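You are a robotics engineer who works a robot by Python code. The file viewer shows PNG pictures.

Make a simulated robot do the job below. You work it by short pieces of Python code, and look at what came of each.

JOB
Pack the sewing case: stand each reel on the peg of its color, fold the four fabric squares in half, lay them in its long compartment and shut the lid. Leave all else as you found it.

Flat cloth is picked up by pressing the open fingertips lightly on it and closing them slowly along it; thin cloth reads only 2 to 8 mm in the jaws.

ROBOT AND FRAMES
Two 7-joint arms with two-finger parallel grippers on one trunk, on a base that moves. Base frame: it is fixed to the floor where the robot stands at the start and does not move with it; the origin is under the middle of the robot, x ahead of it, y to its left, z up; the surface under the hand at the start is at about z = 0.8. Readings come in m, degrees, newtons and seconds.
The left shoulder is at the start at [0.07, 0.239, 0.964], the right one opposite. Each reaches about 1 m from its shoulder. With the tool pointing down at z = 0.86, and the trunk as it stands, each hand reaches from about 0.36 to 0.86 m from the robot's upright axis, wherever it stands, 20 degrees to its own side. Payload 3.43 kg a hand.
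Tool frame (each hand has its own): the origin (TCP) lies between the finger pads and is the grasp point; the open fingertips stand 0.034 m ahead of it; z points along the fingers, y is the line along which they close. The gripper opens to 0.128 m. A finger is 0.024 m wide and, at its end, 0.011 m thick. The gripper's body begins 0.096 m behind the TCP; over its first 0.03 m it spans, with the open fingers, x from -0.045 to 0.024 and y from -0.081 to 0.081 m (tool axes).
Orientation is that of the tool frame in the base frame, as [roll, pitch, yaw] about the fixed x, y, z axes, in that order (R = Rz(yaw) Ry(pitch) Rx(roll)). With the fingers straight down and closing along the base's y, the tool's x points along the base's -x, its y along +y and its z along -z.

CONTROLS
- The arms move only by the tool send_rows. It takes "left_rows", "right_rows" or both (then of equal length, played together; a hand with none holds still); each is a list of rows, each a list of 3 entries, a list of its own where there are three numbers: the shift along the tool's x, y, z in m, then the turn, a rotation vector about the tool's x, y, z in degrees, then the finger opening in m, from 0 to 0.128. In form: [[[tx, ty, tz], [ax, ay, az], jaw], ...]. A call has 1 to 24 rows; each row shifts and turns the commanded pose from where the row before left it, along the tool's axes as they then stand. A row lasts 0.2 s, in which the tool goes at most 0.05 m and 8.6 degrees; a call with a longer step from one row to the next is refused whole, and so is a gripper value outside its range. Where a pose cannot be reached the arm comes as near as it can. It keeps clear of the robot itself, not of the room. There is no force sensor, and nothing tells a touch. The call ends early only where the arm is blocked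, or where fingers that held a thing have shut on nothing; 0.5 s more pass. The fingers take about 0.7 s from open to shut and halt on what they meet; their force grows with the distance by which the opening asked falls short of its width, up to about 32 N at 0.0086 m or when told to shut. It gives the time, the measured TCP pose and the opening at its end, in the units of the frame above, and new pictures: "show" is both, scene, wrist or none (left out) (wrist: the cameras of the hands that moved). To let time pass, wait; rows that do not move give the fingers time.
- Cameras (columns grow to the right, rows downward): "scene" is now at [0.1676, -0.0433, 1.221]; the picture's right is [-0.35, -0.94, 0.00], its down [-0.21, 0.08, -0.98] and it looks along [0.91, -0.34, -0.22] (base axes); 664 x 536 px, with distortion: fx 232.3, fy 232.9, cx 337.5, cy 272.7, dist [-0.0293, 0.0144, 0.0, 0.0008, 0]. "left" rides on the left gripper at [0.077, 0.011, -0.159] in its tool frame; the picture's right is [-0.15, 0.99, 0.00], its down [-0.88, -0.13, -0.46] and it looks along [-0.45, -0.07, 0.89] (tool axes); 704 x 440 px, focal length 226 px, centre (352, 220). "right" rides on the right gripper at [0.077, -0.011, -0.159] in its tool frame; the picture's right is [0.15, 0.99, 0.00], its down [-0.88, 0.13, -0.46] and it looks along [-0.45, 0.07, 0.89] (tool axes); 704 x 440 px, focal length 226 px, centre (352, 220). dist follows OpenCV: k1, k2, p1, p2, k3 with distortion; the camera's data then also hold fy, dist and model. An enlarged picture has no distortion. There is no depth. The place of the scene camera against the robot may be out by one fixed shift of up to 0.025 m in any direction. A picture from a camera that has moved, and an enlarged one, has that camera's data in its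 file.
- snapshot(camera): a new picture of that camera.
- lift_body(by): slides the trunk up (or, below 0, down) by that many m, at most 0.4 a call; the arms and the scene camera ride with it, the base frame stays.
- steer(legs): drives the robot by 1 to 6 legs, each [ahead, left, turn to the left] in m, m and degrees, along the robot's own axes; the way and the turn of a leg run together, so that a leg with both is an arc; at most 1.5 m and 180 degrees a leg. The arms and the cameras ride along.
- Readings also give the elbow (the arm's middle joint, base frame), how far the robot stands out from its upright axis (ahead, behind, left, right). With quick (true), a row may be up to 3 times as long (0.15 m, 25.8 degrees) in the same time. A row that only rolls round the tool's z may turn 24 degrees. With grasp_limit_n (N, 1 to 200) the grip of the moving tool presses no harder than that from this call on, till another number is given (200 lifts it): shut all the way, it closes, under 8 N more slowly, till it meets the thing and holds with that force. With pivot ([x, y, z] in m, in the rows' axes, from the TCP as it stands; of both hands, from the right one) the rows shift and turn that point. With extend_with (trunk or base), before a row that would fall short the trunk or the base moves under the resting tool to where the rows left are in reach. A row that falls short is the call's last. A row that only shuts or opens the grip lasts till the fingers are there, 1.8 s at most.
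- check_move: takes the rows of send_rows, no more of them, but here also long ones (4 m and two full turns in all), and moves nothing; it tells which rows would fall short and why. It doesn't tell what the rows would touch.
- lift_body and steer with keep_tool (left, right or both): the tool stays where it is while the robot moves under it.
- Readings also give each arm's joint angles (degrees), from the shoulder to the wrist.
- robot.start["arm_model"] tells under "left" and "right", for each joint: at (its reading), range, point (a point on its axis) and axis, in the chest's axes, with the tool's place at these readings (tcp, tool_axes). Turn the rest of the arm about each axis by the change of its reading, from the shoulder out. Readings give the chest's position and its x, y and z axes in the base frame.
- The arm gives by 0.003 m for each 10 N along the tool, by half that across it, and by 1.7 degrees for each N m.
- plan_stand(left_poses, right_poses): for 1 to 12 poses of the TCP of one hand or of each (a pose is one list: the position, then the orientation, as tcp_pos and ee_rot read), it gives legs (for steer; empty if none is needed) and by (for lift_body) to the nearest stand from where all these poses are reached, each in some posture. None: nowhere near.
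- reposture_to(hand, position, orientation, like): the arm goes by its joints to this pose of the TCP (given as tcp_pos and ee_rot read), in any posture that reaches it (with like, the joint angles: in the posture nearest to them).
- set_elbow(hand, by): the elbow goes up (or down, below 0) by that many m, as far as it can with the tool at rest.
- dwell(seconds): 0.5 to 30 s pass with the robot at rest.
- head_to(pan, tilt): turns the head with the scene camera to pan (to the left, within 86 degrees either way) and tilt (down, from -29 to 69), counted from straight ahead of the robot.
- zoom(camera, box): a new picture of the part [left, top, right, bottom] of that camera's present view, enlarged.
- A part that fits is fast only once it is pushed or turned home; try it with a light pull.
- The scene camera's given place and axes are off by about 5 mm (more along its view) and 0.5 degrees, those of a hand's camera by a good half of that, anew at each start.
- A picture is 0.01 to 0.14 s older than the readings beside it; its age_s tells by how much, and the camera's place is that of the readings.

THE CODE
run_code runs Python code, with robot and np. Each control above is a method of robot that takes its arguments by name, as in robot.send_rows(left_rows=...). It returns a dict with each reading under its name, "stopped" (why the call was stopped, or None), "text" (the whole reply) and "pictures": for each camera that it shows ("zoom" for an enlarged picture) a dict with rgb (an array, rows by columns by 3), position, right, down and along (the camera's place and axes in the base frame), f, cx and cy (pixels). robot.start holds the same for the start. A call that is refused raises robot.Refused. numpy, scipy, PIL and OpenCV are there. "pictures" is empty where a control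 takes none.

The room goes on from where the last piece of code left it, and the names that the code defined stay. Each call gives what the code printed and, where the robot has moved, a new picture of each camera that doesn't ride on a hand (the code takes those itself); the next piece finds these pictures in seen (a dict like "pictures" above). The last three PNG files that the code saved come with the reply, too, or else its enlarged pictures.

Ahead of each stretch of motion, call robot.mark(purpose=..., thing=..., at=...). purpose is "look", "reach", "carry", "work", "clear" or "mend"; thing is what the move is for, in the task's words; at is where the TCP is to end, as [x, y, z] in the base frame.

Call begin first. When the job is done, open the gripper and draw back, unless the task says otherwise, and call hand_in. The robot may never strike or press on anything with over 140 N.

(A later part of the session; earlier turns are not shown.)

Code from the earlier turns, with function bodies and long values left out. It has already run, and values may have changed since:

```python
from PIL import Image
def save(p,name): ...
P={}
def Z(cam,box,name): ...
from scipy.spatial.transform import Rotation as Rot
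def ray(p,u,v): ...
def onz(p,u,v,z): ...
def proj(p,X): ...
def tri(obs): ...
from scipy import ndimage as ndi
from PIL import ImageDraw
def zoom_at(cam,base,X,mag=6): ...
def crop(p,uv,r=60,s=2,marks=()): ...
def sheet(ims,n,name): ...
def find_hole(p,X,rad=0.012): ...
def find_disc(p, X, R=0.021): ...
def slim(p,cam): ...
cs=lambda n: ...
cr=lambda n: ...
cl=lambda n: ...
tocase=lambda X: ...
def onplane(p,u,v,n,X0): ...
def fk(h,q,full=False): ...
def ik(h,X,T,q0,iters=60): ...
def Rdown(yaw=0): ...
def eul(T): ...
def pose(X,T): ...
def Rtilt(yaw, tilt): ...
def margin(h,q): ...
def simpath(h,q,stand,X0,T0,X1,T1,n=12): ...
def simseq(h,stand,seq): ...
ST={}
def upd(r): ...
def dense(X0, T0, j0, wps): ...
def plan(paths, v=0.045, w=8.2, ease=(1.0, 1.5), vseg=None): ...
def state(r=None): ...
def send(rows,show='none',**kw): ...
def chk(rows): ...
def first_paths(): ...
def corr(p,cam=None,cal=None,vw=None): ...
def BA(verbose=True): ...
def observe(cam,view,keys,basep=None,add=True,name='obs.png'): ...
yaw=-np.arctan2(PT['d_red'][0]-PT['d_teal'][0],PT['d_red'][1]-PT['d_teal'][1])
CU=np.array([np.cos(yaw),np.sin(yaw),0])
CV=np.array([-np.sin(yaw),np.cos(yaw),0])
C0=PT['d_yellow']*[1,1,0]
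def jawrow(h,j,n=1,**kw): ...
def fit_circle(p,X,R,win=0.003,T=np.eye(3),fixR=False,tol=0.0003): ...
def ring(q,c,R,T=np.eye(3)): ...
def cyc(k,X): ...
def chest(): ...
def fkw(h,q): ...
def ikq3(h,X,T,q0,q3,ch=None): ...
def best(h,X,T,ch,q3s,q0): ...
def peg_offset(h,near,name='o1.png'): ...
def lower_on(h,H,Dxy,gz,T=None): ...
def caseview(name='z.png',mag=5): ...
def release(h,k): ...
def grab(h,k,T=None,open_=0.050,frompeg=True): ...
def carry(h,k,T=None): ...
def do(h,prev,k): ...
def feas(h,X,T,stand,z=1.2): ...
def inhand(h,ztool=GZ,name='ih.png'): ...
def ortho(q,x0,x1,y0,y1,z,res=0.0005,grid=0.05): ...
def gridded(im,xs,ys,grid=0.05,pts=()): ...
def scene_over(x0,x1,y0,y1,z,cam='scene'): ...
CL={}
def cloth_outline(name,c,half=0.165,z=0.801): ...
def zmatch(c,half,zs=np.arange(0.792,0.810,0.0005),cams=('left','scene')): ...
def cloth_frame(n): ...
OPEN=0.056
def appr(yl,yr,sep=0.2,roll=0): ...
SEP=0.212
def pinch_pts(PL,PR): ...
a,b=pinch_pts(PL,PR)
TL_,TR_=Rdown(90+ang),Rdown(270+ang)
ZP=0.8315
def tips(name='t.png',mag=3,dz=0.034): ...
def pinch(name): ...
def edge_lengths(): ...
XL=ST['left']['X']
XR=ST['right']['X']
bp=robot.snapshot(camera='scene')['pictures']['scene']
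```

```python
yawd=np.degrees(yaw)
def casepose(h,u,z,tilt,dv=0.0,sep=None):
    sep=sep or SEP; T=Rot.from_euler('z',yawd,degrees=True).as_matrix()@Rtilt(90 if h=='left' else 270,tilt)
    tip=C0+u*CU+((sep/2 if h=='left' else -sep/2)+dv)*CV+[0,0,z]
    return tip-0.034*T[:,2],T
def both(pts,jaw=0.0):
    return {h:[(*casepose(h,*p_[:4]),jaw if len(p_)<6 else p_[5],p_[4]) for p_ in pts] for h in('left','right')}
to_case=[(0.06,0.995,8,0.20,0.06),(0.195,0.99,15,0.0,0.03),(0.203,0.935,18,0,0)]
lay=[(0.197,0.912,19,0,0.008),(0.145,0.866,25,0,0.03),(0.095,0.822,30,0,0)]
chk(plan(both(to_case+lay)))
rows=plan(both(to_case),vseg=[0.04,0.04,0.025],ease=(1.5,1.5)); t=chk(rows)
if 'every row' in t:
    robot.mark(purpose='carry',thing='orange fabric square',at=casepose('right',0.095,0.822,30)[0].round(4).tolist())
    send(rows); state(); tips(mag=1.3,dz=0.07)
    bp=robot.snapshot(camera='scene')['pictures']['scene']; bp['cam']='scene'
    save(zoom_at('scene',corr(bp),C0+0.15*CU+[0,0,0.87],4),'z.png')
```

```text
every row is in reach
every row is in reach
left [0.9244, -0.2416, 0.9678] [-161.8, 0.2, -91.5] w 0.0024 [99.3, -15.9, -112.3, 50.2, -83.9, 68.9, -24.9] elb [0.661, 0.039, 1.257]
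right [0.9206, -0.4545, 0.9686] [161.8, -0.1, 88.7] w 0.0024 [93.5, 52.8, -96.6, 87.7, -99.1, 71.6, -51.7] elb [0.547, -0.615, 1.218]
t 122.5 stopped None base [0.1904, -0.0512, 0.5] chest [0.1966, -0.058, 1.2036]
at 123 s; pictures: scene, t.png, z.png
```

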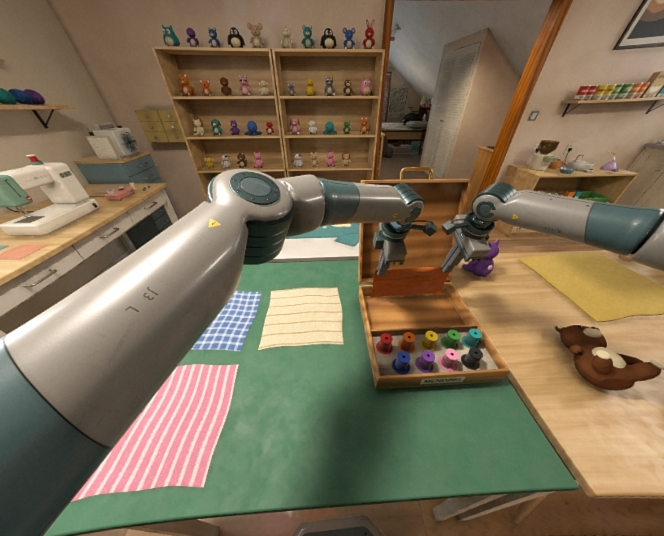

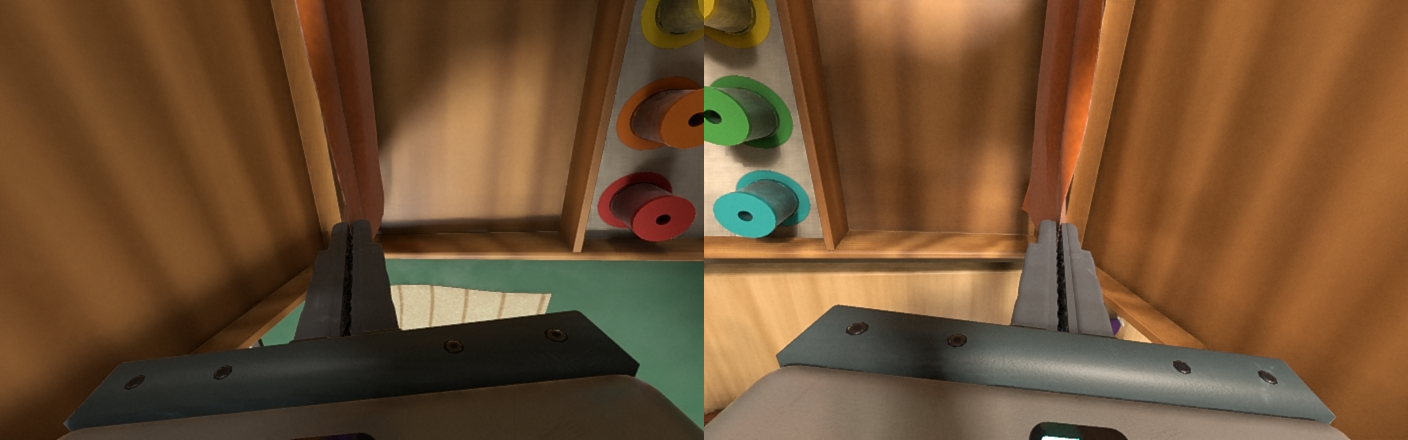

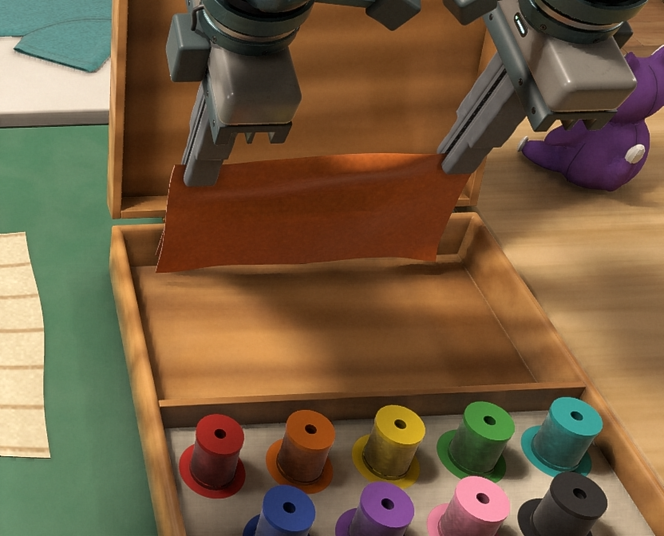

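```python
def compview(name='z.png'):
    bp=robot.snapshot(camera='scene')['pictures']['scene']; bp['cam']='scene'
    p=zoom_at('scene',corr(bp),C0+0.13*CU+[0,0,0.83],5); save(p,name); return corr(p)
send(plan(both(lay),vseg=[0.016,0.02,0.02],ease=(0.5,1.0))); state(); tips(mag=1.5,dz=0.05); q=compview()
```

```text
left [0.8117, -0.2388, 0.8515] [-150.1, 0.0, -91.1] w 0.0024 [94.6, -13.0, -119.9, 83.5, -114.6, 65.0, 17.5] elb [0.672, 0.061, 1.223]
right [0.8074, -0.4496, 0.8514] [150.0, -0.1, 88.5] w 0.0024 [78.9, 66.3, -100.2, 114.9, -131.4, 57.5, -25.5] elb [0.459, -0.674, 1.161]
t 125.5 stopped None base [0.1904, -0.0512, 0.5] chest [0.1956, -0.0584, 1.2054]
at 126 s; pictures: scene, t.png, z.png
```

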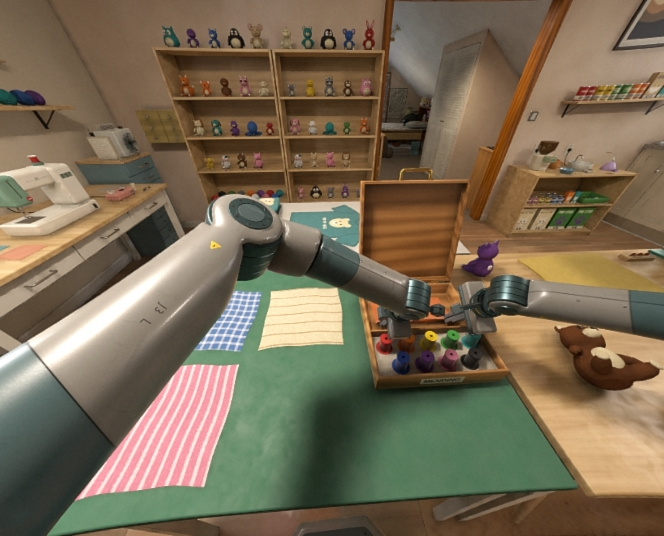

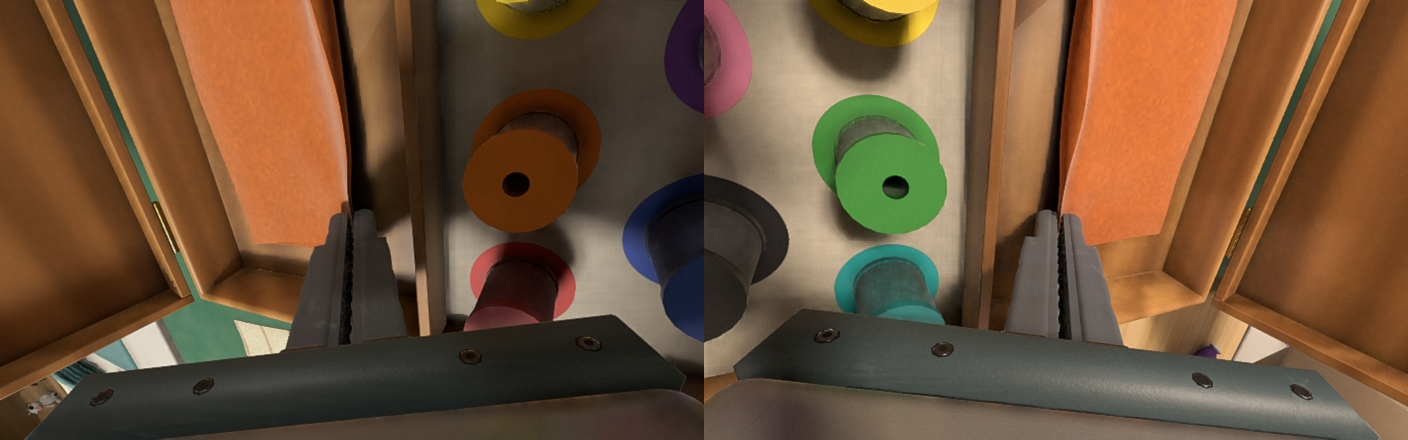

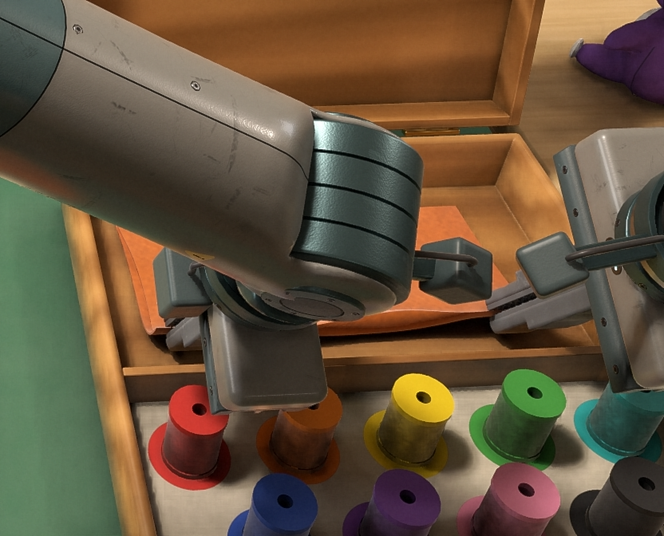

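```python
def letgo(name,u=0.095,z=0.822,tilt=30):
    s_,c_=np.sin(np.radians(tilt)),np.cos(np.radians(tilt))
    robot.mark(purpose='clear',thing=name+' fabric square',at=casepose('right',u-0.03,z+0.11,15)[0].round(4).tolist())
    rw=[[[0,0,0],[0,0,0],0.018]]; send({'left':rw,'right':rw})
    send(plan(both([(u-0.04*s_,z+0.04*c_,tilt,0,0.015,0.02),(u-0.025,z+0.115,15,0,0,0.04)]),vseg=[0.018,0.04],ease=(0.7,0.7)))
letgo('orange'); state(); tips(mag=1.2,dz=0.07); q=compview()
```

```text
left [0.7939, -0.2384, 0.9707] [-165.0, -0.3, -91.3] w 0.0402 [102.3, -8.6, -106.5, 81.0, -90.4, 73.0, -1.2] elb [0.672, 0.09, 1.284]
right [0.7892, -0.4503, 0.97] [164.9, 0.2, 88.9] w 0.0394 [94.7, 65.3, -96.5, 112.5, -101.0, 77.3, -40.1] elb [0.47, -0.67, 1.218]
t 128.0 stopped None base [0.1904, -0.0512, 0.5] chest [0.1958, -0.0582, 1.2039]
at 128 s; pictures: scene, t.png, z.png
```

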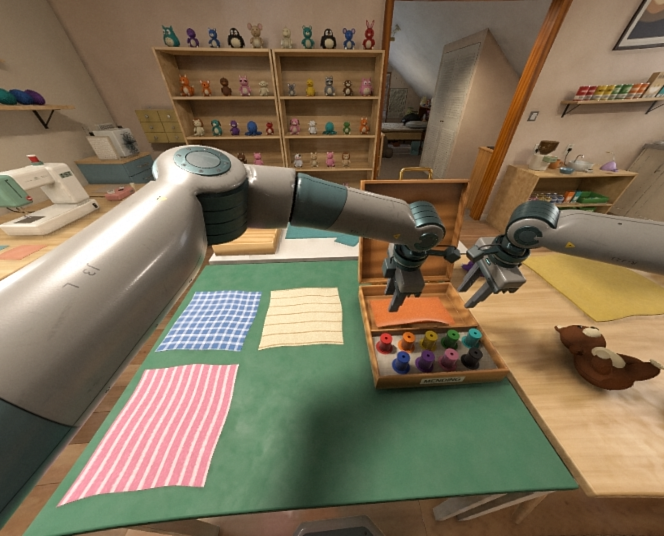

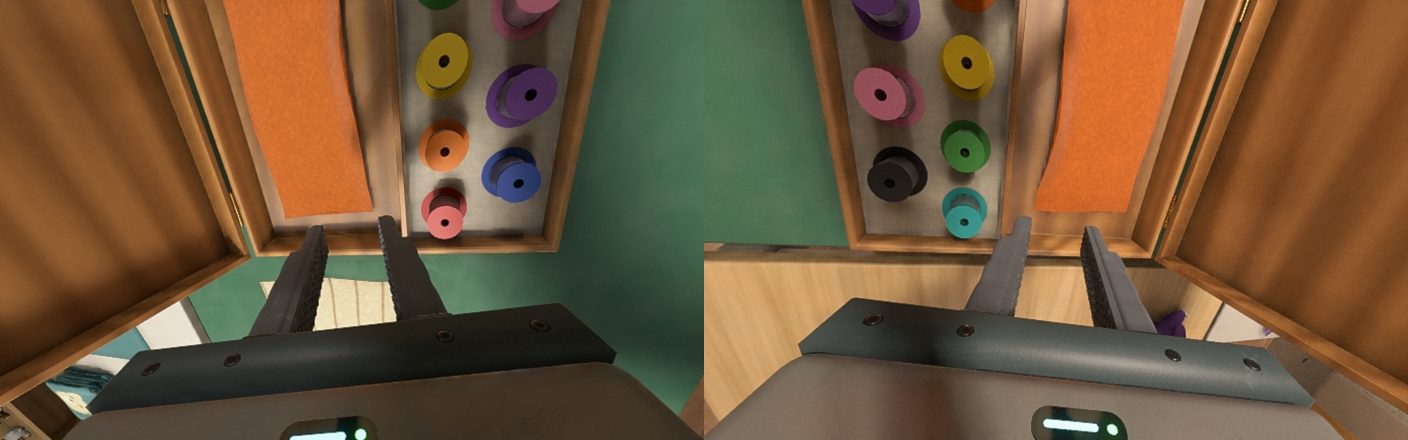

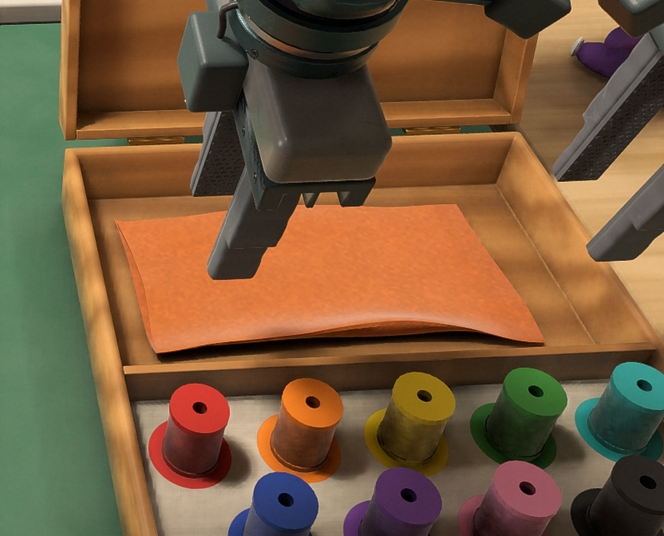

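```python
def comp_ortho(z=0.812,name='co.png',cams=('scene','left','right')):
    ims=[]
    for cam in cams:
        q=scene_over(0.76,0.97,-0.51,-0.18,z,cam); im,xs,ys=ortho(q,0.755,0.975,-0.515,-0.175,z,0.0006); ims.append(gridded(im,xs,ys,0.02))
    sheet(ims,2,name)
comp_ortho()
sheet([cloth_outline('cream',(0.90,0.012))],1,'c.png')
PL,PR,ang=cloth_frame('cream')
```

```text
cream centre [0.8999 0.0117] area 0.062516 side 0.2500319979522621 
 [[0.771, 0.139], [0.772, -0.109], [1.02, -0.11], [1.019, 0.138]]
cream angle -2.5643222119299604e-14 -0.17678283586182075 [array([0.899, 0.11 , 0.   ]), array([ 0.8984, -0.09  ,  0.    ])]
at 128 s; pictures: co.png, c.png
```

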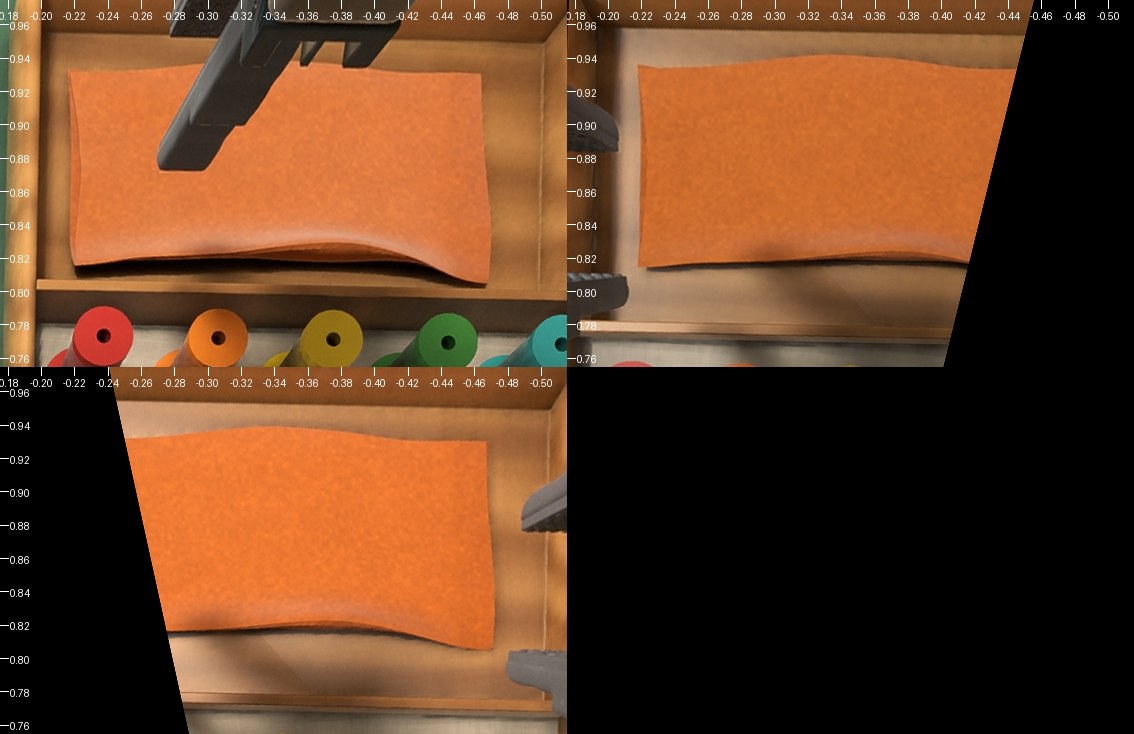

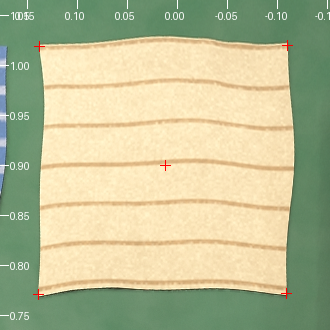

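```python
ZP=0.8322
def goto_cloth(name,via):
    global a,b,TL_,TR_
    PL,PR,ang=cloth_frame(name); a,b=pinch_pts(PL,PR); TL_,TR_=Rdown(90+ang),Rdown(270+ang); paths={}
    for h,p_,T,sg in(('left',a,TL_,1),('right',b,TR_,-1)):
        paths[h]=[([v_[0],v_[1]+sg*0.11,v_[2]],T,OPEN,0.06) for v_ in via]+[([p_[0],p_[1],0.885],T,OPEN,0.025),([p_[0],p_[1],0.845],T,OPEN,0),([p_[0],p_[1],ZP],T,OPEN)]
    rows=plan(paths,vseg=[0.045]*(len(via)+1)+[0.03,0.009],ease=(1,0.3)); t=chk(rows); assert 'every row' in t
    robot.mark(purpose='reach',thing=name+' fabric square',at=[round(b[0],4),round(b[1],4),0.835])
    send(rows); state()
def pinch(name):
    robot.mark(purpose='work',thing=name+' fabric square',at=ST['right']['X'].round(4).tolist())
    rw=[[[0,0,0],[0,0,0],j] for j in [0.049,0.042,0.035,0.028,0.021,0.014,0.0]]
    send({'left':rw,'right':rw}); state()
goto_cloth('cream',[(0.84,-0.06,0.95)])
assert all(0.8335<ST[h]['X'][2]<0.838 for h in('left','right'))
pinch('cream'); tips(mag=2); edge_lengths()
```

```text
cream angle -2.5643222119299604e-14 -0.17678283586182075 [array([0.899, 0.11 , 0.   ]), array([ 0.8984, -0.09  ,  0.    ])]
every row is in reach
left [0.8989, 0.1181, 0.8357] [-179.8, 0.0, -90.3] w 0.0556 [89.7, 24.6, -111.0, 74.9, -85.0, 69.4, -40.9] elb [0.662, 0.336, 1.19]
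right [0.8989, -0.0943, 0.835] [179.9, 0.1, 89.7] w 0.0554 [82.7, 11.8, -98.3, 67.0, -93.2, 78.1, -33.5] elb [0.684, -0.35, 1.144]
t 131.0 stopped None base [0.1904, -0.0512, 0.5] chest [0.196, -0.0547, 1.2031]
left [0.8999, 0.1182, 0.8356] [-179.9, 0.0, -90.4] w 0.005 [89.6, 24.5, -110.9, 74.4, -84.8, 69.5, -41.4] elb [0.662, 0.335, 1.189]
right [0.8991, -0.0944, 0.8349] [-179.9, 0.1, 90.0] w 0.0024 [82.6, 11.7, -98.2, 66.6, -93.0, 78.3, -34.1] elb [0.684, -0.349, 1.144]
t 138.0 stopped None base [0.1904, -0.0512, 0.5] chest [0.1958, -0.0549, 1.2029]
at 138 s; pictures: scene, t.png, e.png
```

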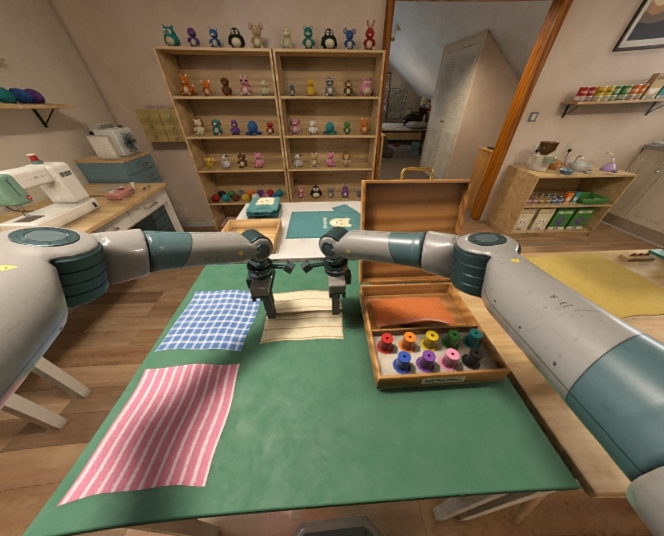

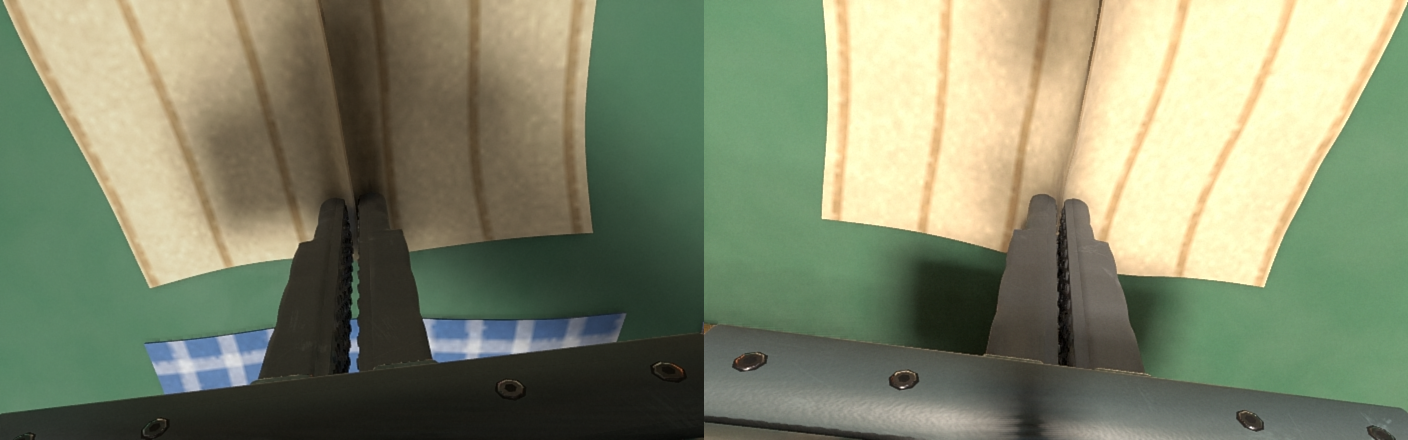

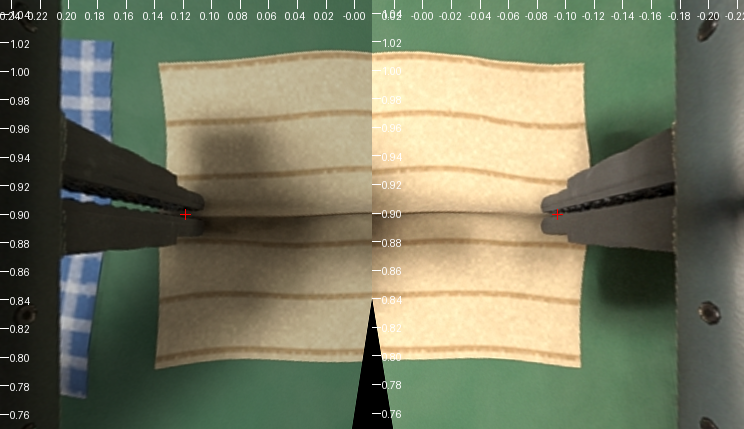

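```python
def carry_cloth(name,via,dz):
    paths={}
    for h,T in(('left',TL_),('right',TR_)):
        X=ST[h]['X']; paths[h]=[([X[0],X[1],0.97],T,0.0,0.05)]
    pp=both(via+[(0.195,0.99,15,0.0,0.03),(0.203,0.935+dz,18,0,0)])
    for h in paths: paths[h]+=pp[h]
    rows=plan(paths,vseg=[0.025]+[0.035]+[0.04]*len(via)+[0.025],ease=(1,1.5)); t=chk(rows); assert 'every row' in t
    robot.mark(purpose='carry',thing=name+' fabric square',at=casepose('right',0.095,0.822+dz,30)[0].round(4).tolist())
    send(rows); state(); tips(mag=1.3,dz=0.07)
    bp=robot.snapshot(camera='scene')['pictures']['scene']; bp['cam']='scene'
    save(zoom_at('scene',corr(bp),C0+0.15*CU+[0,0,0.87],4),'z.png')
carry_cloth('cream',[(0.16,0.995,6,0.30,0.04)],0.004)
```

```text
every row is in reach
left [0.9273, -0.2429, 0.9676] [-161.9, 0.2, -91.0] w 0.0024 [97.4, -15.8, -108.1, 48.7, -87.9, 71.4, -25.3] elb [0.663, 0.039, 1.245]
right [0.9203, -0.4546, 0.968] [161.9, 0.0, 88.7] w 0.0024 [92.9, 52.8, -95.6, 87.7, -99.5, 72.3, -51.7] elb [0.547, -0.616, 1.214]
t 142.5 stopped None base [0.1904, -0.0512, 0.5] chest [0.1967, -0.0581, 1.2024]
at 143 s; pictures: scene, t.png, z.png
```

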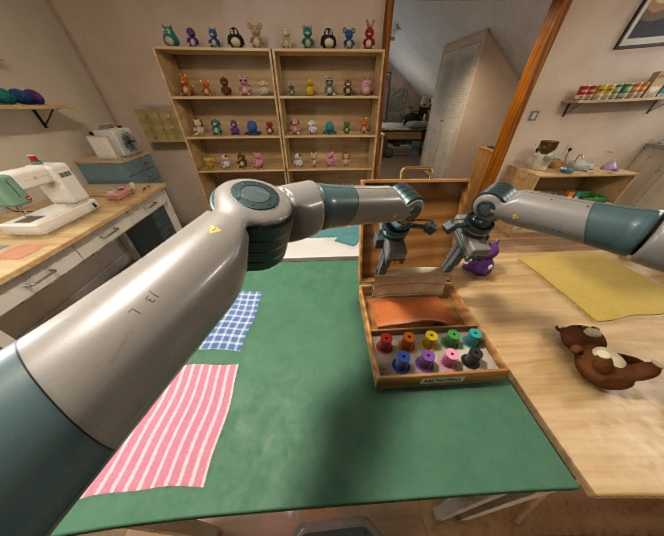

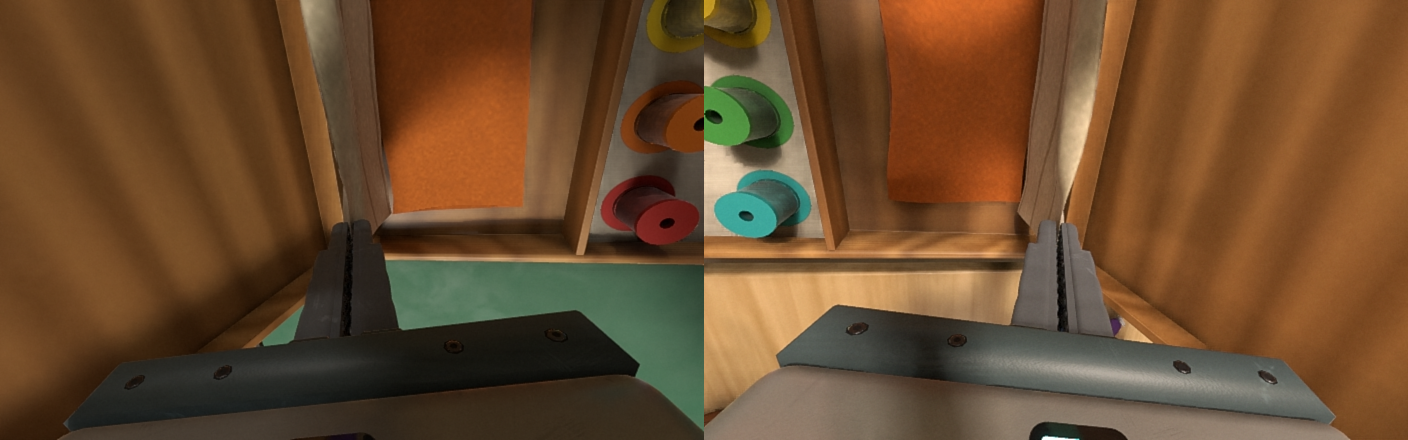

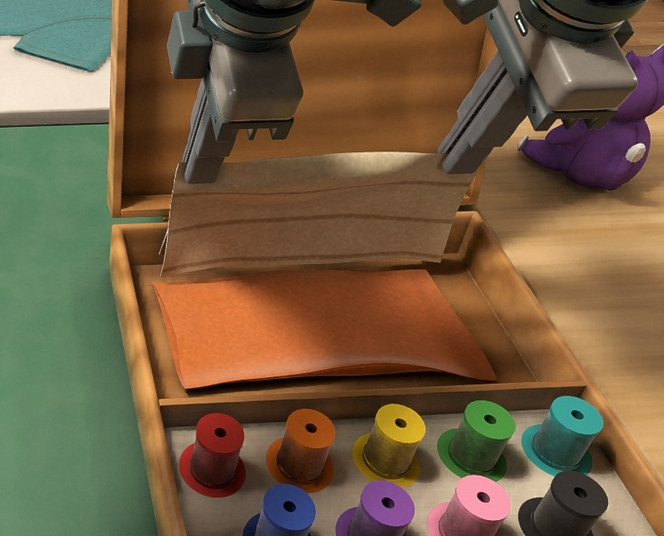

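```python
def lay_cloth(dz,dzf,u=0.095):
    send(plan(both([(0.197,0.912+dz,19,0,0.008),(0.145,0.866+(dz+dzf)/2,25,0,0.03),(u,0.822+dzf,30,0,0)]),vseg=[0.016,0.02,0.02],ease=(0.5,1.0))); state(); tips(mag=1.5,dz=0.05); compview()
lay_cloth(0.003,0.008)
```

```text
left [0.8111, -0.2389, 0.859] [-150.3, 0.0, -91.0] w 0.0024 [94.8, -12.4, -118.3, 84.0, -114.3, 66.3, 16.7] elb [0.673, 0.065, 1.223]
right [0.8068, -0.4501, 0.8593] [150.0, -0.3, 88.8] w 0.0024 [80.4, 66.9, -100.6, 115.5, -130.1, 57.7, -26.2] elb [0.456, -0.676, 1.165]
t 145.6 stopped None base [0.1904, -0.0512, 0.5] chest [0.1958, -0.0583, 1.2037]
at 146 s; pictures: scene, t.png, z.png
```

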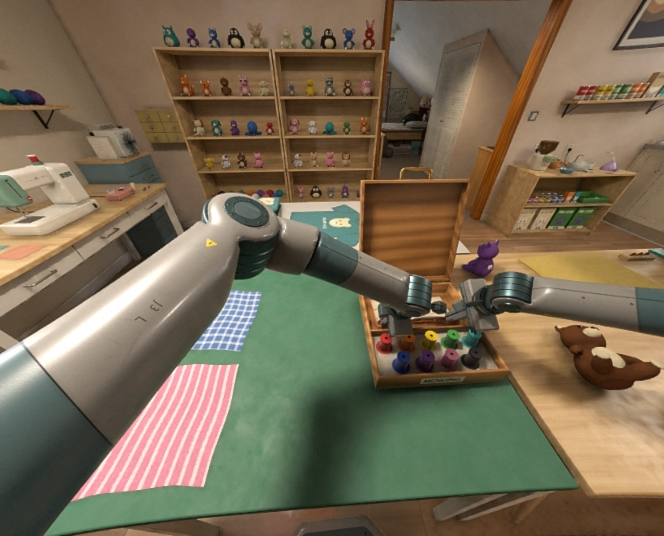

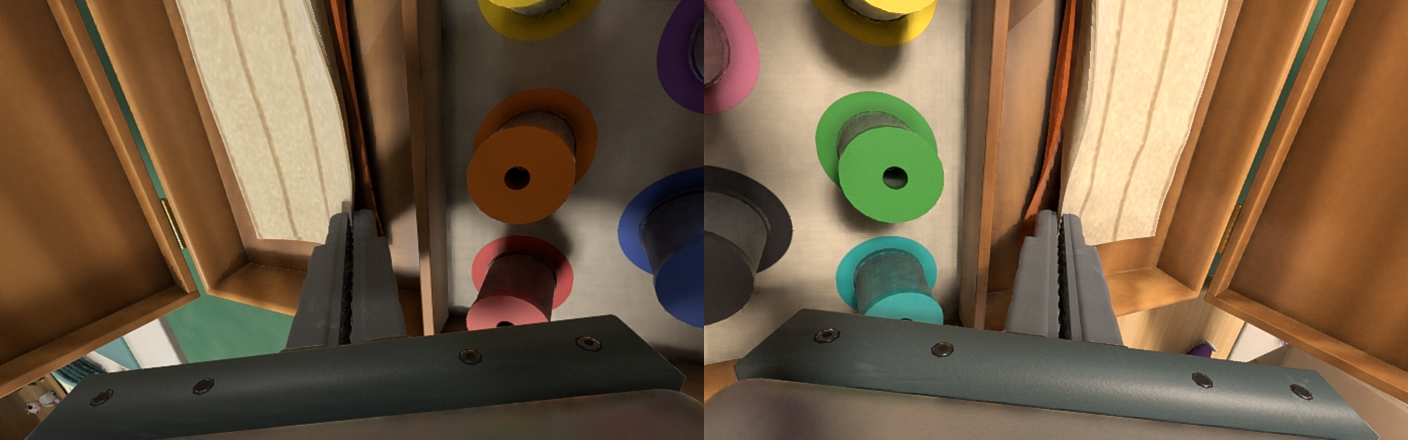

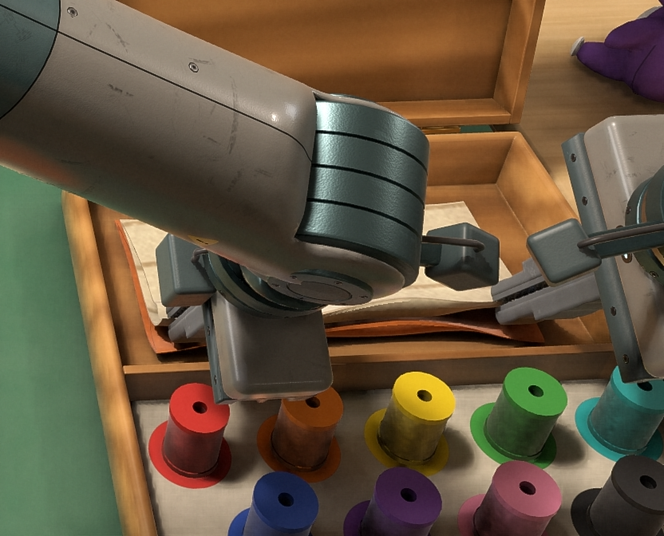

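```python
letgo('cream',z=0.830); q=compview(); comp_ortho(0.818)
def cloth_outline(name,c,half=0.165,z=0.801,q=None):
    if q is None: q=scene_over(c[0]-half,c[0]+half,c[1]-half,c[1]+half,z)
    im,xs,ys=ortho(q,c[0]-half,c[0]+half,c[1]-half,c[1]+half,z,0.001)
    f=im.astype(float); green=(f[...,1]>f[...,0]*1.15)&(f[...,1]>f[...,2]*1.05)|(f.sum(2)<30)
    green[ys>0.447 if False else np.zeros(len(xs),bool),:]=True
    green[:,ys>0.449]=True
    m=ndi.binary_opening(~green,iterations=2); lab,n=ndi.label(m); m=ndi.binary_fill_holes(lab==lab[len(xs)//2,len(ys)//2])
    ii,jj=np.nonzero(m); pts=np.stack([xs[ii],ys[jj]],1); cen=pts.mean(0)
    cor=np.array([pts[((pts-cen)@np.array(d)).argmax()] for d in((-1,1),(-1,-1),(1,-1),(1,1))])
    CL[name]=dict(pts=pts,cen=cen,cor=cor,m=m,xs=xs,ys=ys); print(name,'centre',cen,'side',np.sqrt(len(pts)*1e-6),'\n',cor.round(3).tolist())
    return gridded(im,xs,ys,pts=list(cor)+[cen])
sheet([cloth_outline('pink',(0.61,0.305),q=corr(P['zs1a'],'scene')),cloth_outline('blue',(0.91,0.30),q=corr(P['zs1a'],'scene'))],2,'c.png')
```

```text
pink centre [0.6082 0.3062] side 0.25048153624568814 
 [[0.484, 0.404], [0.478, 0.187], [0.729, 0.186], [0.732, 0.434]]
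blue centre [0.8995 0.2937] side 0.25842987443405224 
 [[0.786, 0.438], [0.748, 0.15], [1.016, 0.172], [1.036, 0.42]]
at 149 s; pictures: scene, z.png, co.png, c.png
```

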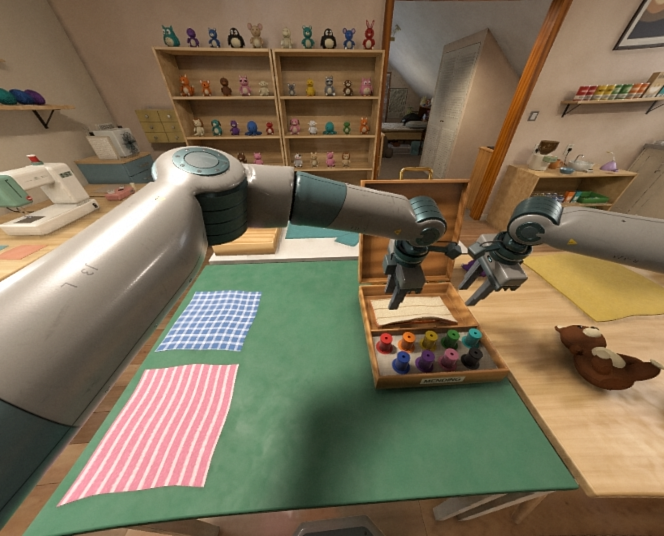

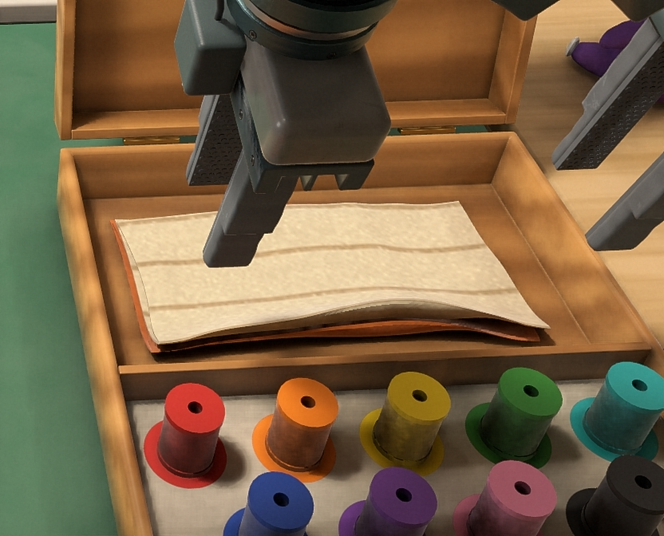

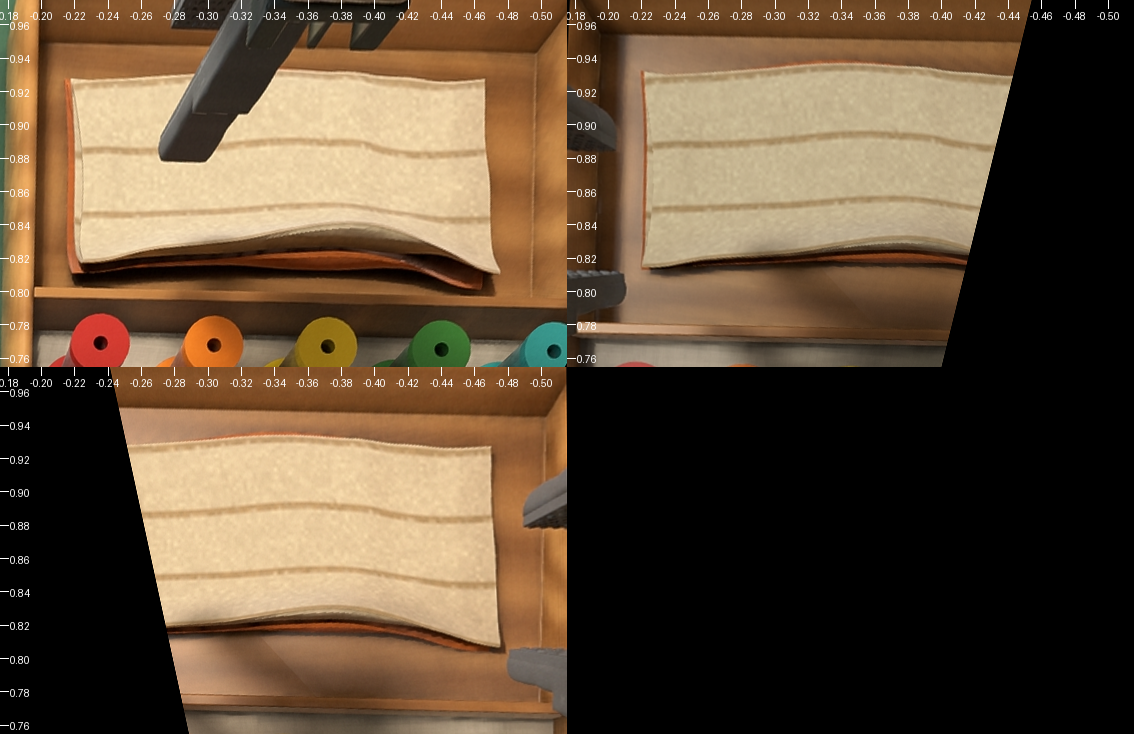

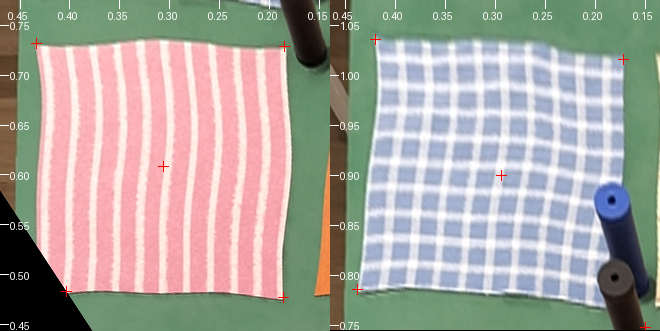

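```python
ims=[]
for cam,mag in(('scene',6),('left',3.5),('right',3.5)):
    bp=robot.snapshot(camera=cam)['pictures'][cam]; bp['cam']=cam
    q=corr(zoom_at(cam,corr(bp),np.array([0.825,-0.37,0.825]),mag)); I=Image.fromarray(np.asarray(q['rgb']).astype(np.uint8)); d=ImageDraw.Draw(I)
    for z_,col in((0.815,'blue'),(0.825,'green'),(0.835,'red')):
        for x in (0.82,0.83):
            u_,v_=proj(q,[x,-0.38,z_]); d.ellipse([u_-2,v_-2,u_+2,v_+2],fill=col)
    ims.append(I.resize((704,int(704*I.size[1]/I.size[0]))).crop((0,0,704,500)))
sheet(ims,2,'fold.png')
sheet([cloth_outline('pink',(0.61,0.305)),cloth_outline('blue',(0.91,0.30))],2,'c.png')
cloth_frame('pink');cloth_frame('blue')
```

```text
pink centre [0.6069 0.3081] side 0.2514338879308038 
 [[0.479, 0.438], [0.478, 0.187], [0.728, 0.186], [0.73, 0.433]]
blue centre [0.9059 0.3012] side 0.24963573462146801 
 [[0.786, 0.438], [0.771, 0.189], [1.017, 0.171], [1.034, 0.419]]
pink angle -0.5156476604996806 -0.7051640071038432 [array([0.6068, 0.4064, 0.    ]), array([0.6044, 0.2064, 0.    ])]
blue angle -3.983682839941074 -4.293187271644238 [array([0.912 , 0.3993, 0.    ]), array([0.897 , 0.1998, 0.    ])]
at 149 s; pictures: fold.png, c.png
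```

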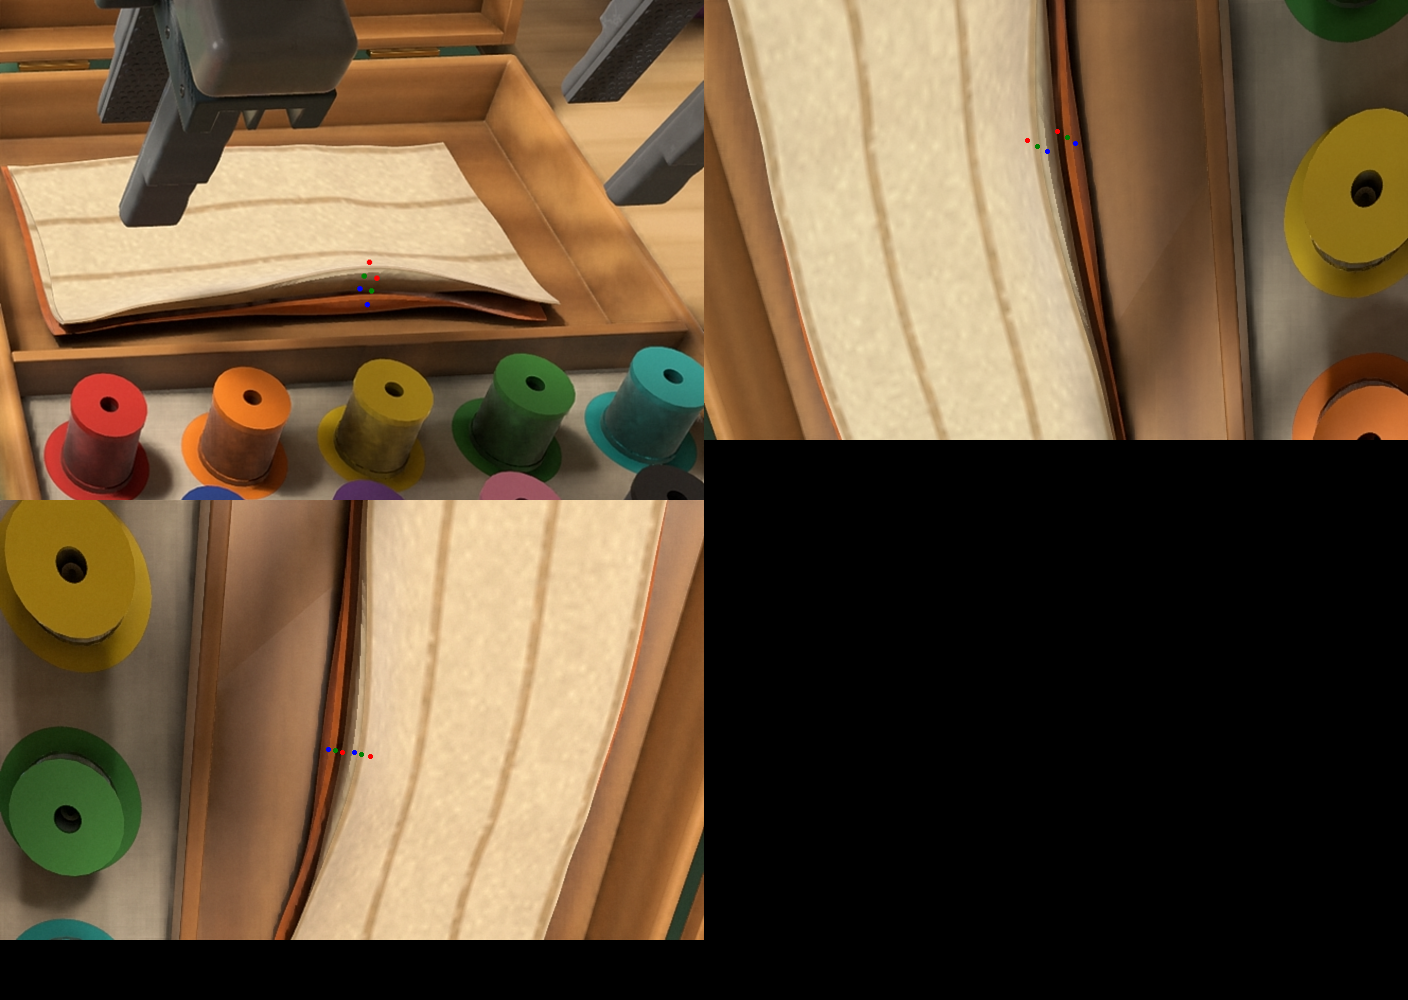

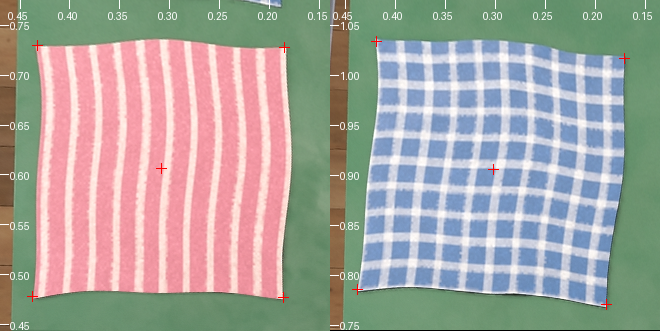

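```python
PL,PR,ang=cloth_frame('pink'); a,b=pinch_pts(PL,PR)
test={h:[([0.68,p_[1]-0.25,0.95],T,0.05,0),([p_[0],p_[1],0.885],T,0.05,0),([p_[0],p_[1],0.833],T,0.05,0),([p_[0],p_[1],0.97],T,0.05,0),([p_[0]+0.1,p_[1]-0.15,1.02],T,0.05,0)] for h,p_,T in(('left',a,Rdown(90+ang)),('right',b,Rdown(270+ang)))}
t=chk(plan(test,ease=(0,0)))
if 'every row' in t:
    goto_cloth('pink',[(0.70,-0.02,0.955)])
    assert all(0.8335<ST[h]['X'][2]<0.838 for h in('left','right'))
    pinch('pink'); tips(mag=2); edge_lengths()
```

```text
pink angle -0.5156476604996806 -0.7051640071038432 [array([0.6068, 0.4064, 0.    ]), array([0.6044, 0.2064, 0.    ])]
every row is in reach
pink angle -0.5156476604996806 -0.7051640071038432 [array([0.6068, 0.4064, 0.    ]), array([0.6044, 0.2064, 0.    ])]
every row is in reach
left [0.6055, 0.4137, 0.8356] [-179.8, 0.0, -90.7] w 0.0556 [97.6, 81.1, -121.9, 122.7, -103.1, 68.8, -47.0] elb [0.355, 0.603, 1.201]
right [0.6023, 0.2019, 0.8348] [179.9, 0.2, 89.2] w 0.056 [80.3, -18.4, -101.7, 84.2, -98.6, 80.7, 15.2] elb [0.651, -0.128, 1.132]
t 153.1 stopped None base [0.1904, -0.0512, 0.5] chest [0.1935, -0.053, 1.2056]
left [0.6061, 0.4133, 0.8356] [-179.8, 0.1, -90.7] w 0.0052 [97.5, 81.0, -121.8, 122.7, -103.1, 68.9, -46.9] elb [0.355, 0.603, 1.201]
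right [0.602, 0.2029, 0.8348] [180.0, 0.5, 89.3] w 0.0054 [80.3, -18.7, -101.7, 83.8, -98.3, 80.9, 14.9] elb [0.65, -0.126, 1.132]
t 159.6 stopped None base [0.1904, -0.0512, 0.5] chest [0.1935, -0.0531, 1.2052]
at 160 s; pictures: scene, t.png, e.png
```

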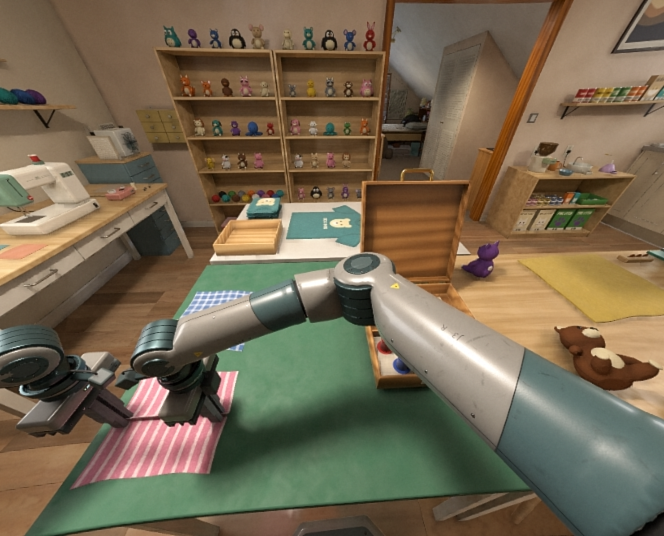

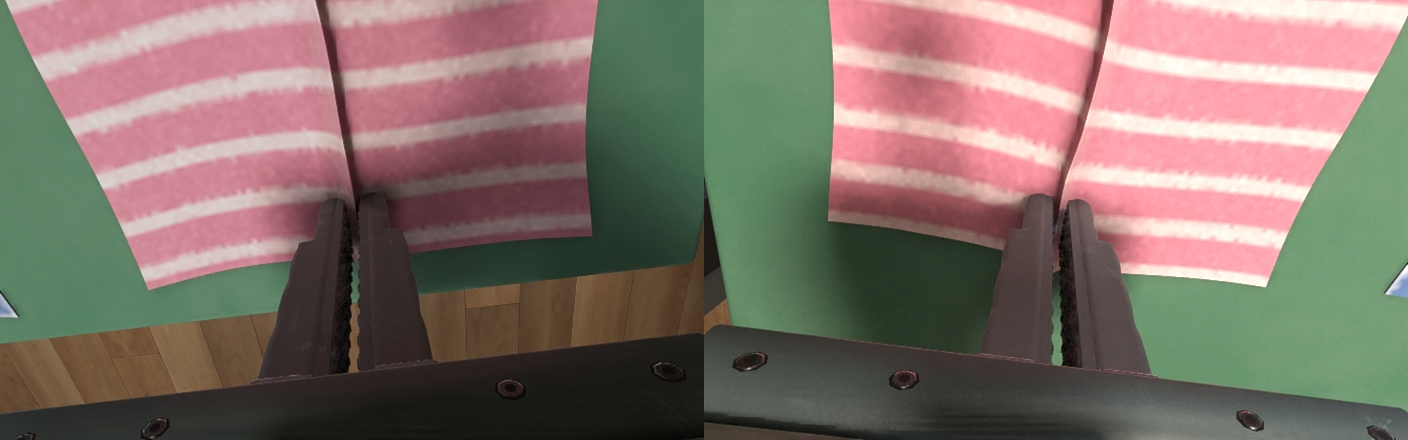

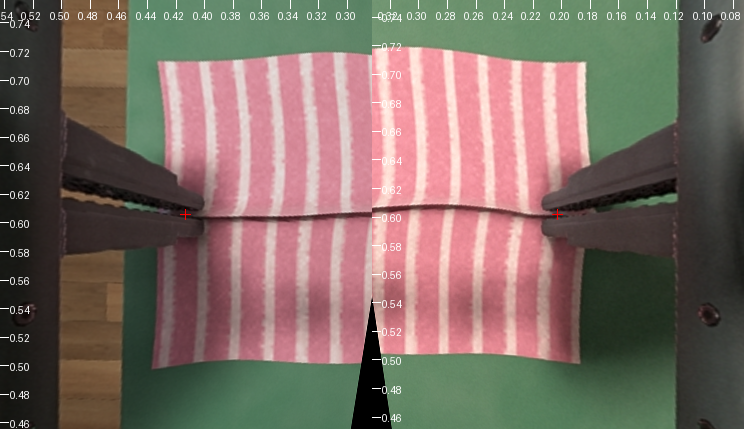

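```python
carry_cloth('pink',[(0.10,0.995,6,0.27,0.08)],0.008)
```

```text
every row is in reach
left [0.9276, -0.2425, 0.9725] [-162.5, -0.4, -91.0] w 0.0024 [96.3, -15.1, -104.5, 48.5, -90.5, 73.3, -25.8] elb [0.664, 0.043, 1.239]
right [0.924, -0.4563, 0.9668] [162.3, -0.2, 89.0] w 0.0024 [89.6, 52.5, -90.5, 86.2, -100.7, 74.5, -53.5] elb [0.549, -0.614, 1.201]
t 166.6 stopped None base [0.1904, -0.0512, 0.5] chest [0.1966, -0.0582, 1.2025]
at 167 s; pictures: scene, t.png, z.png
```

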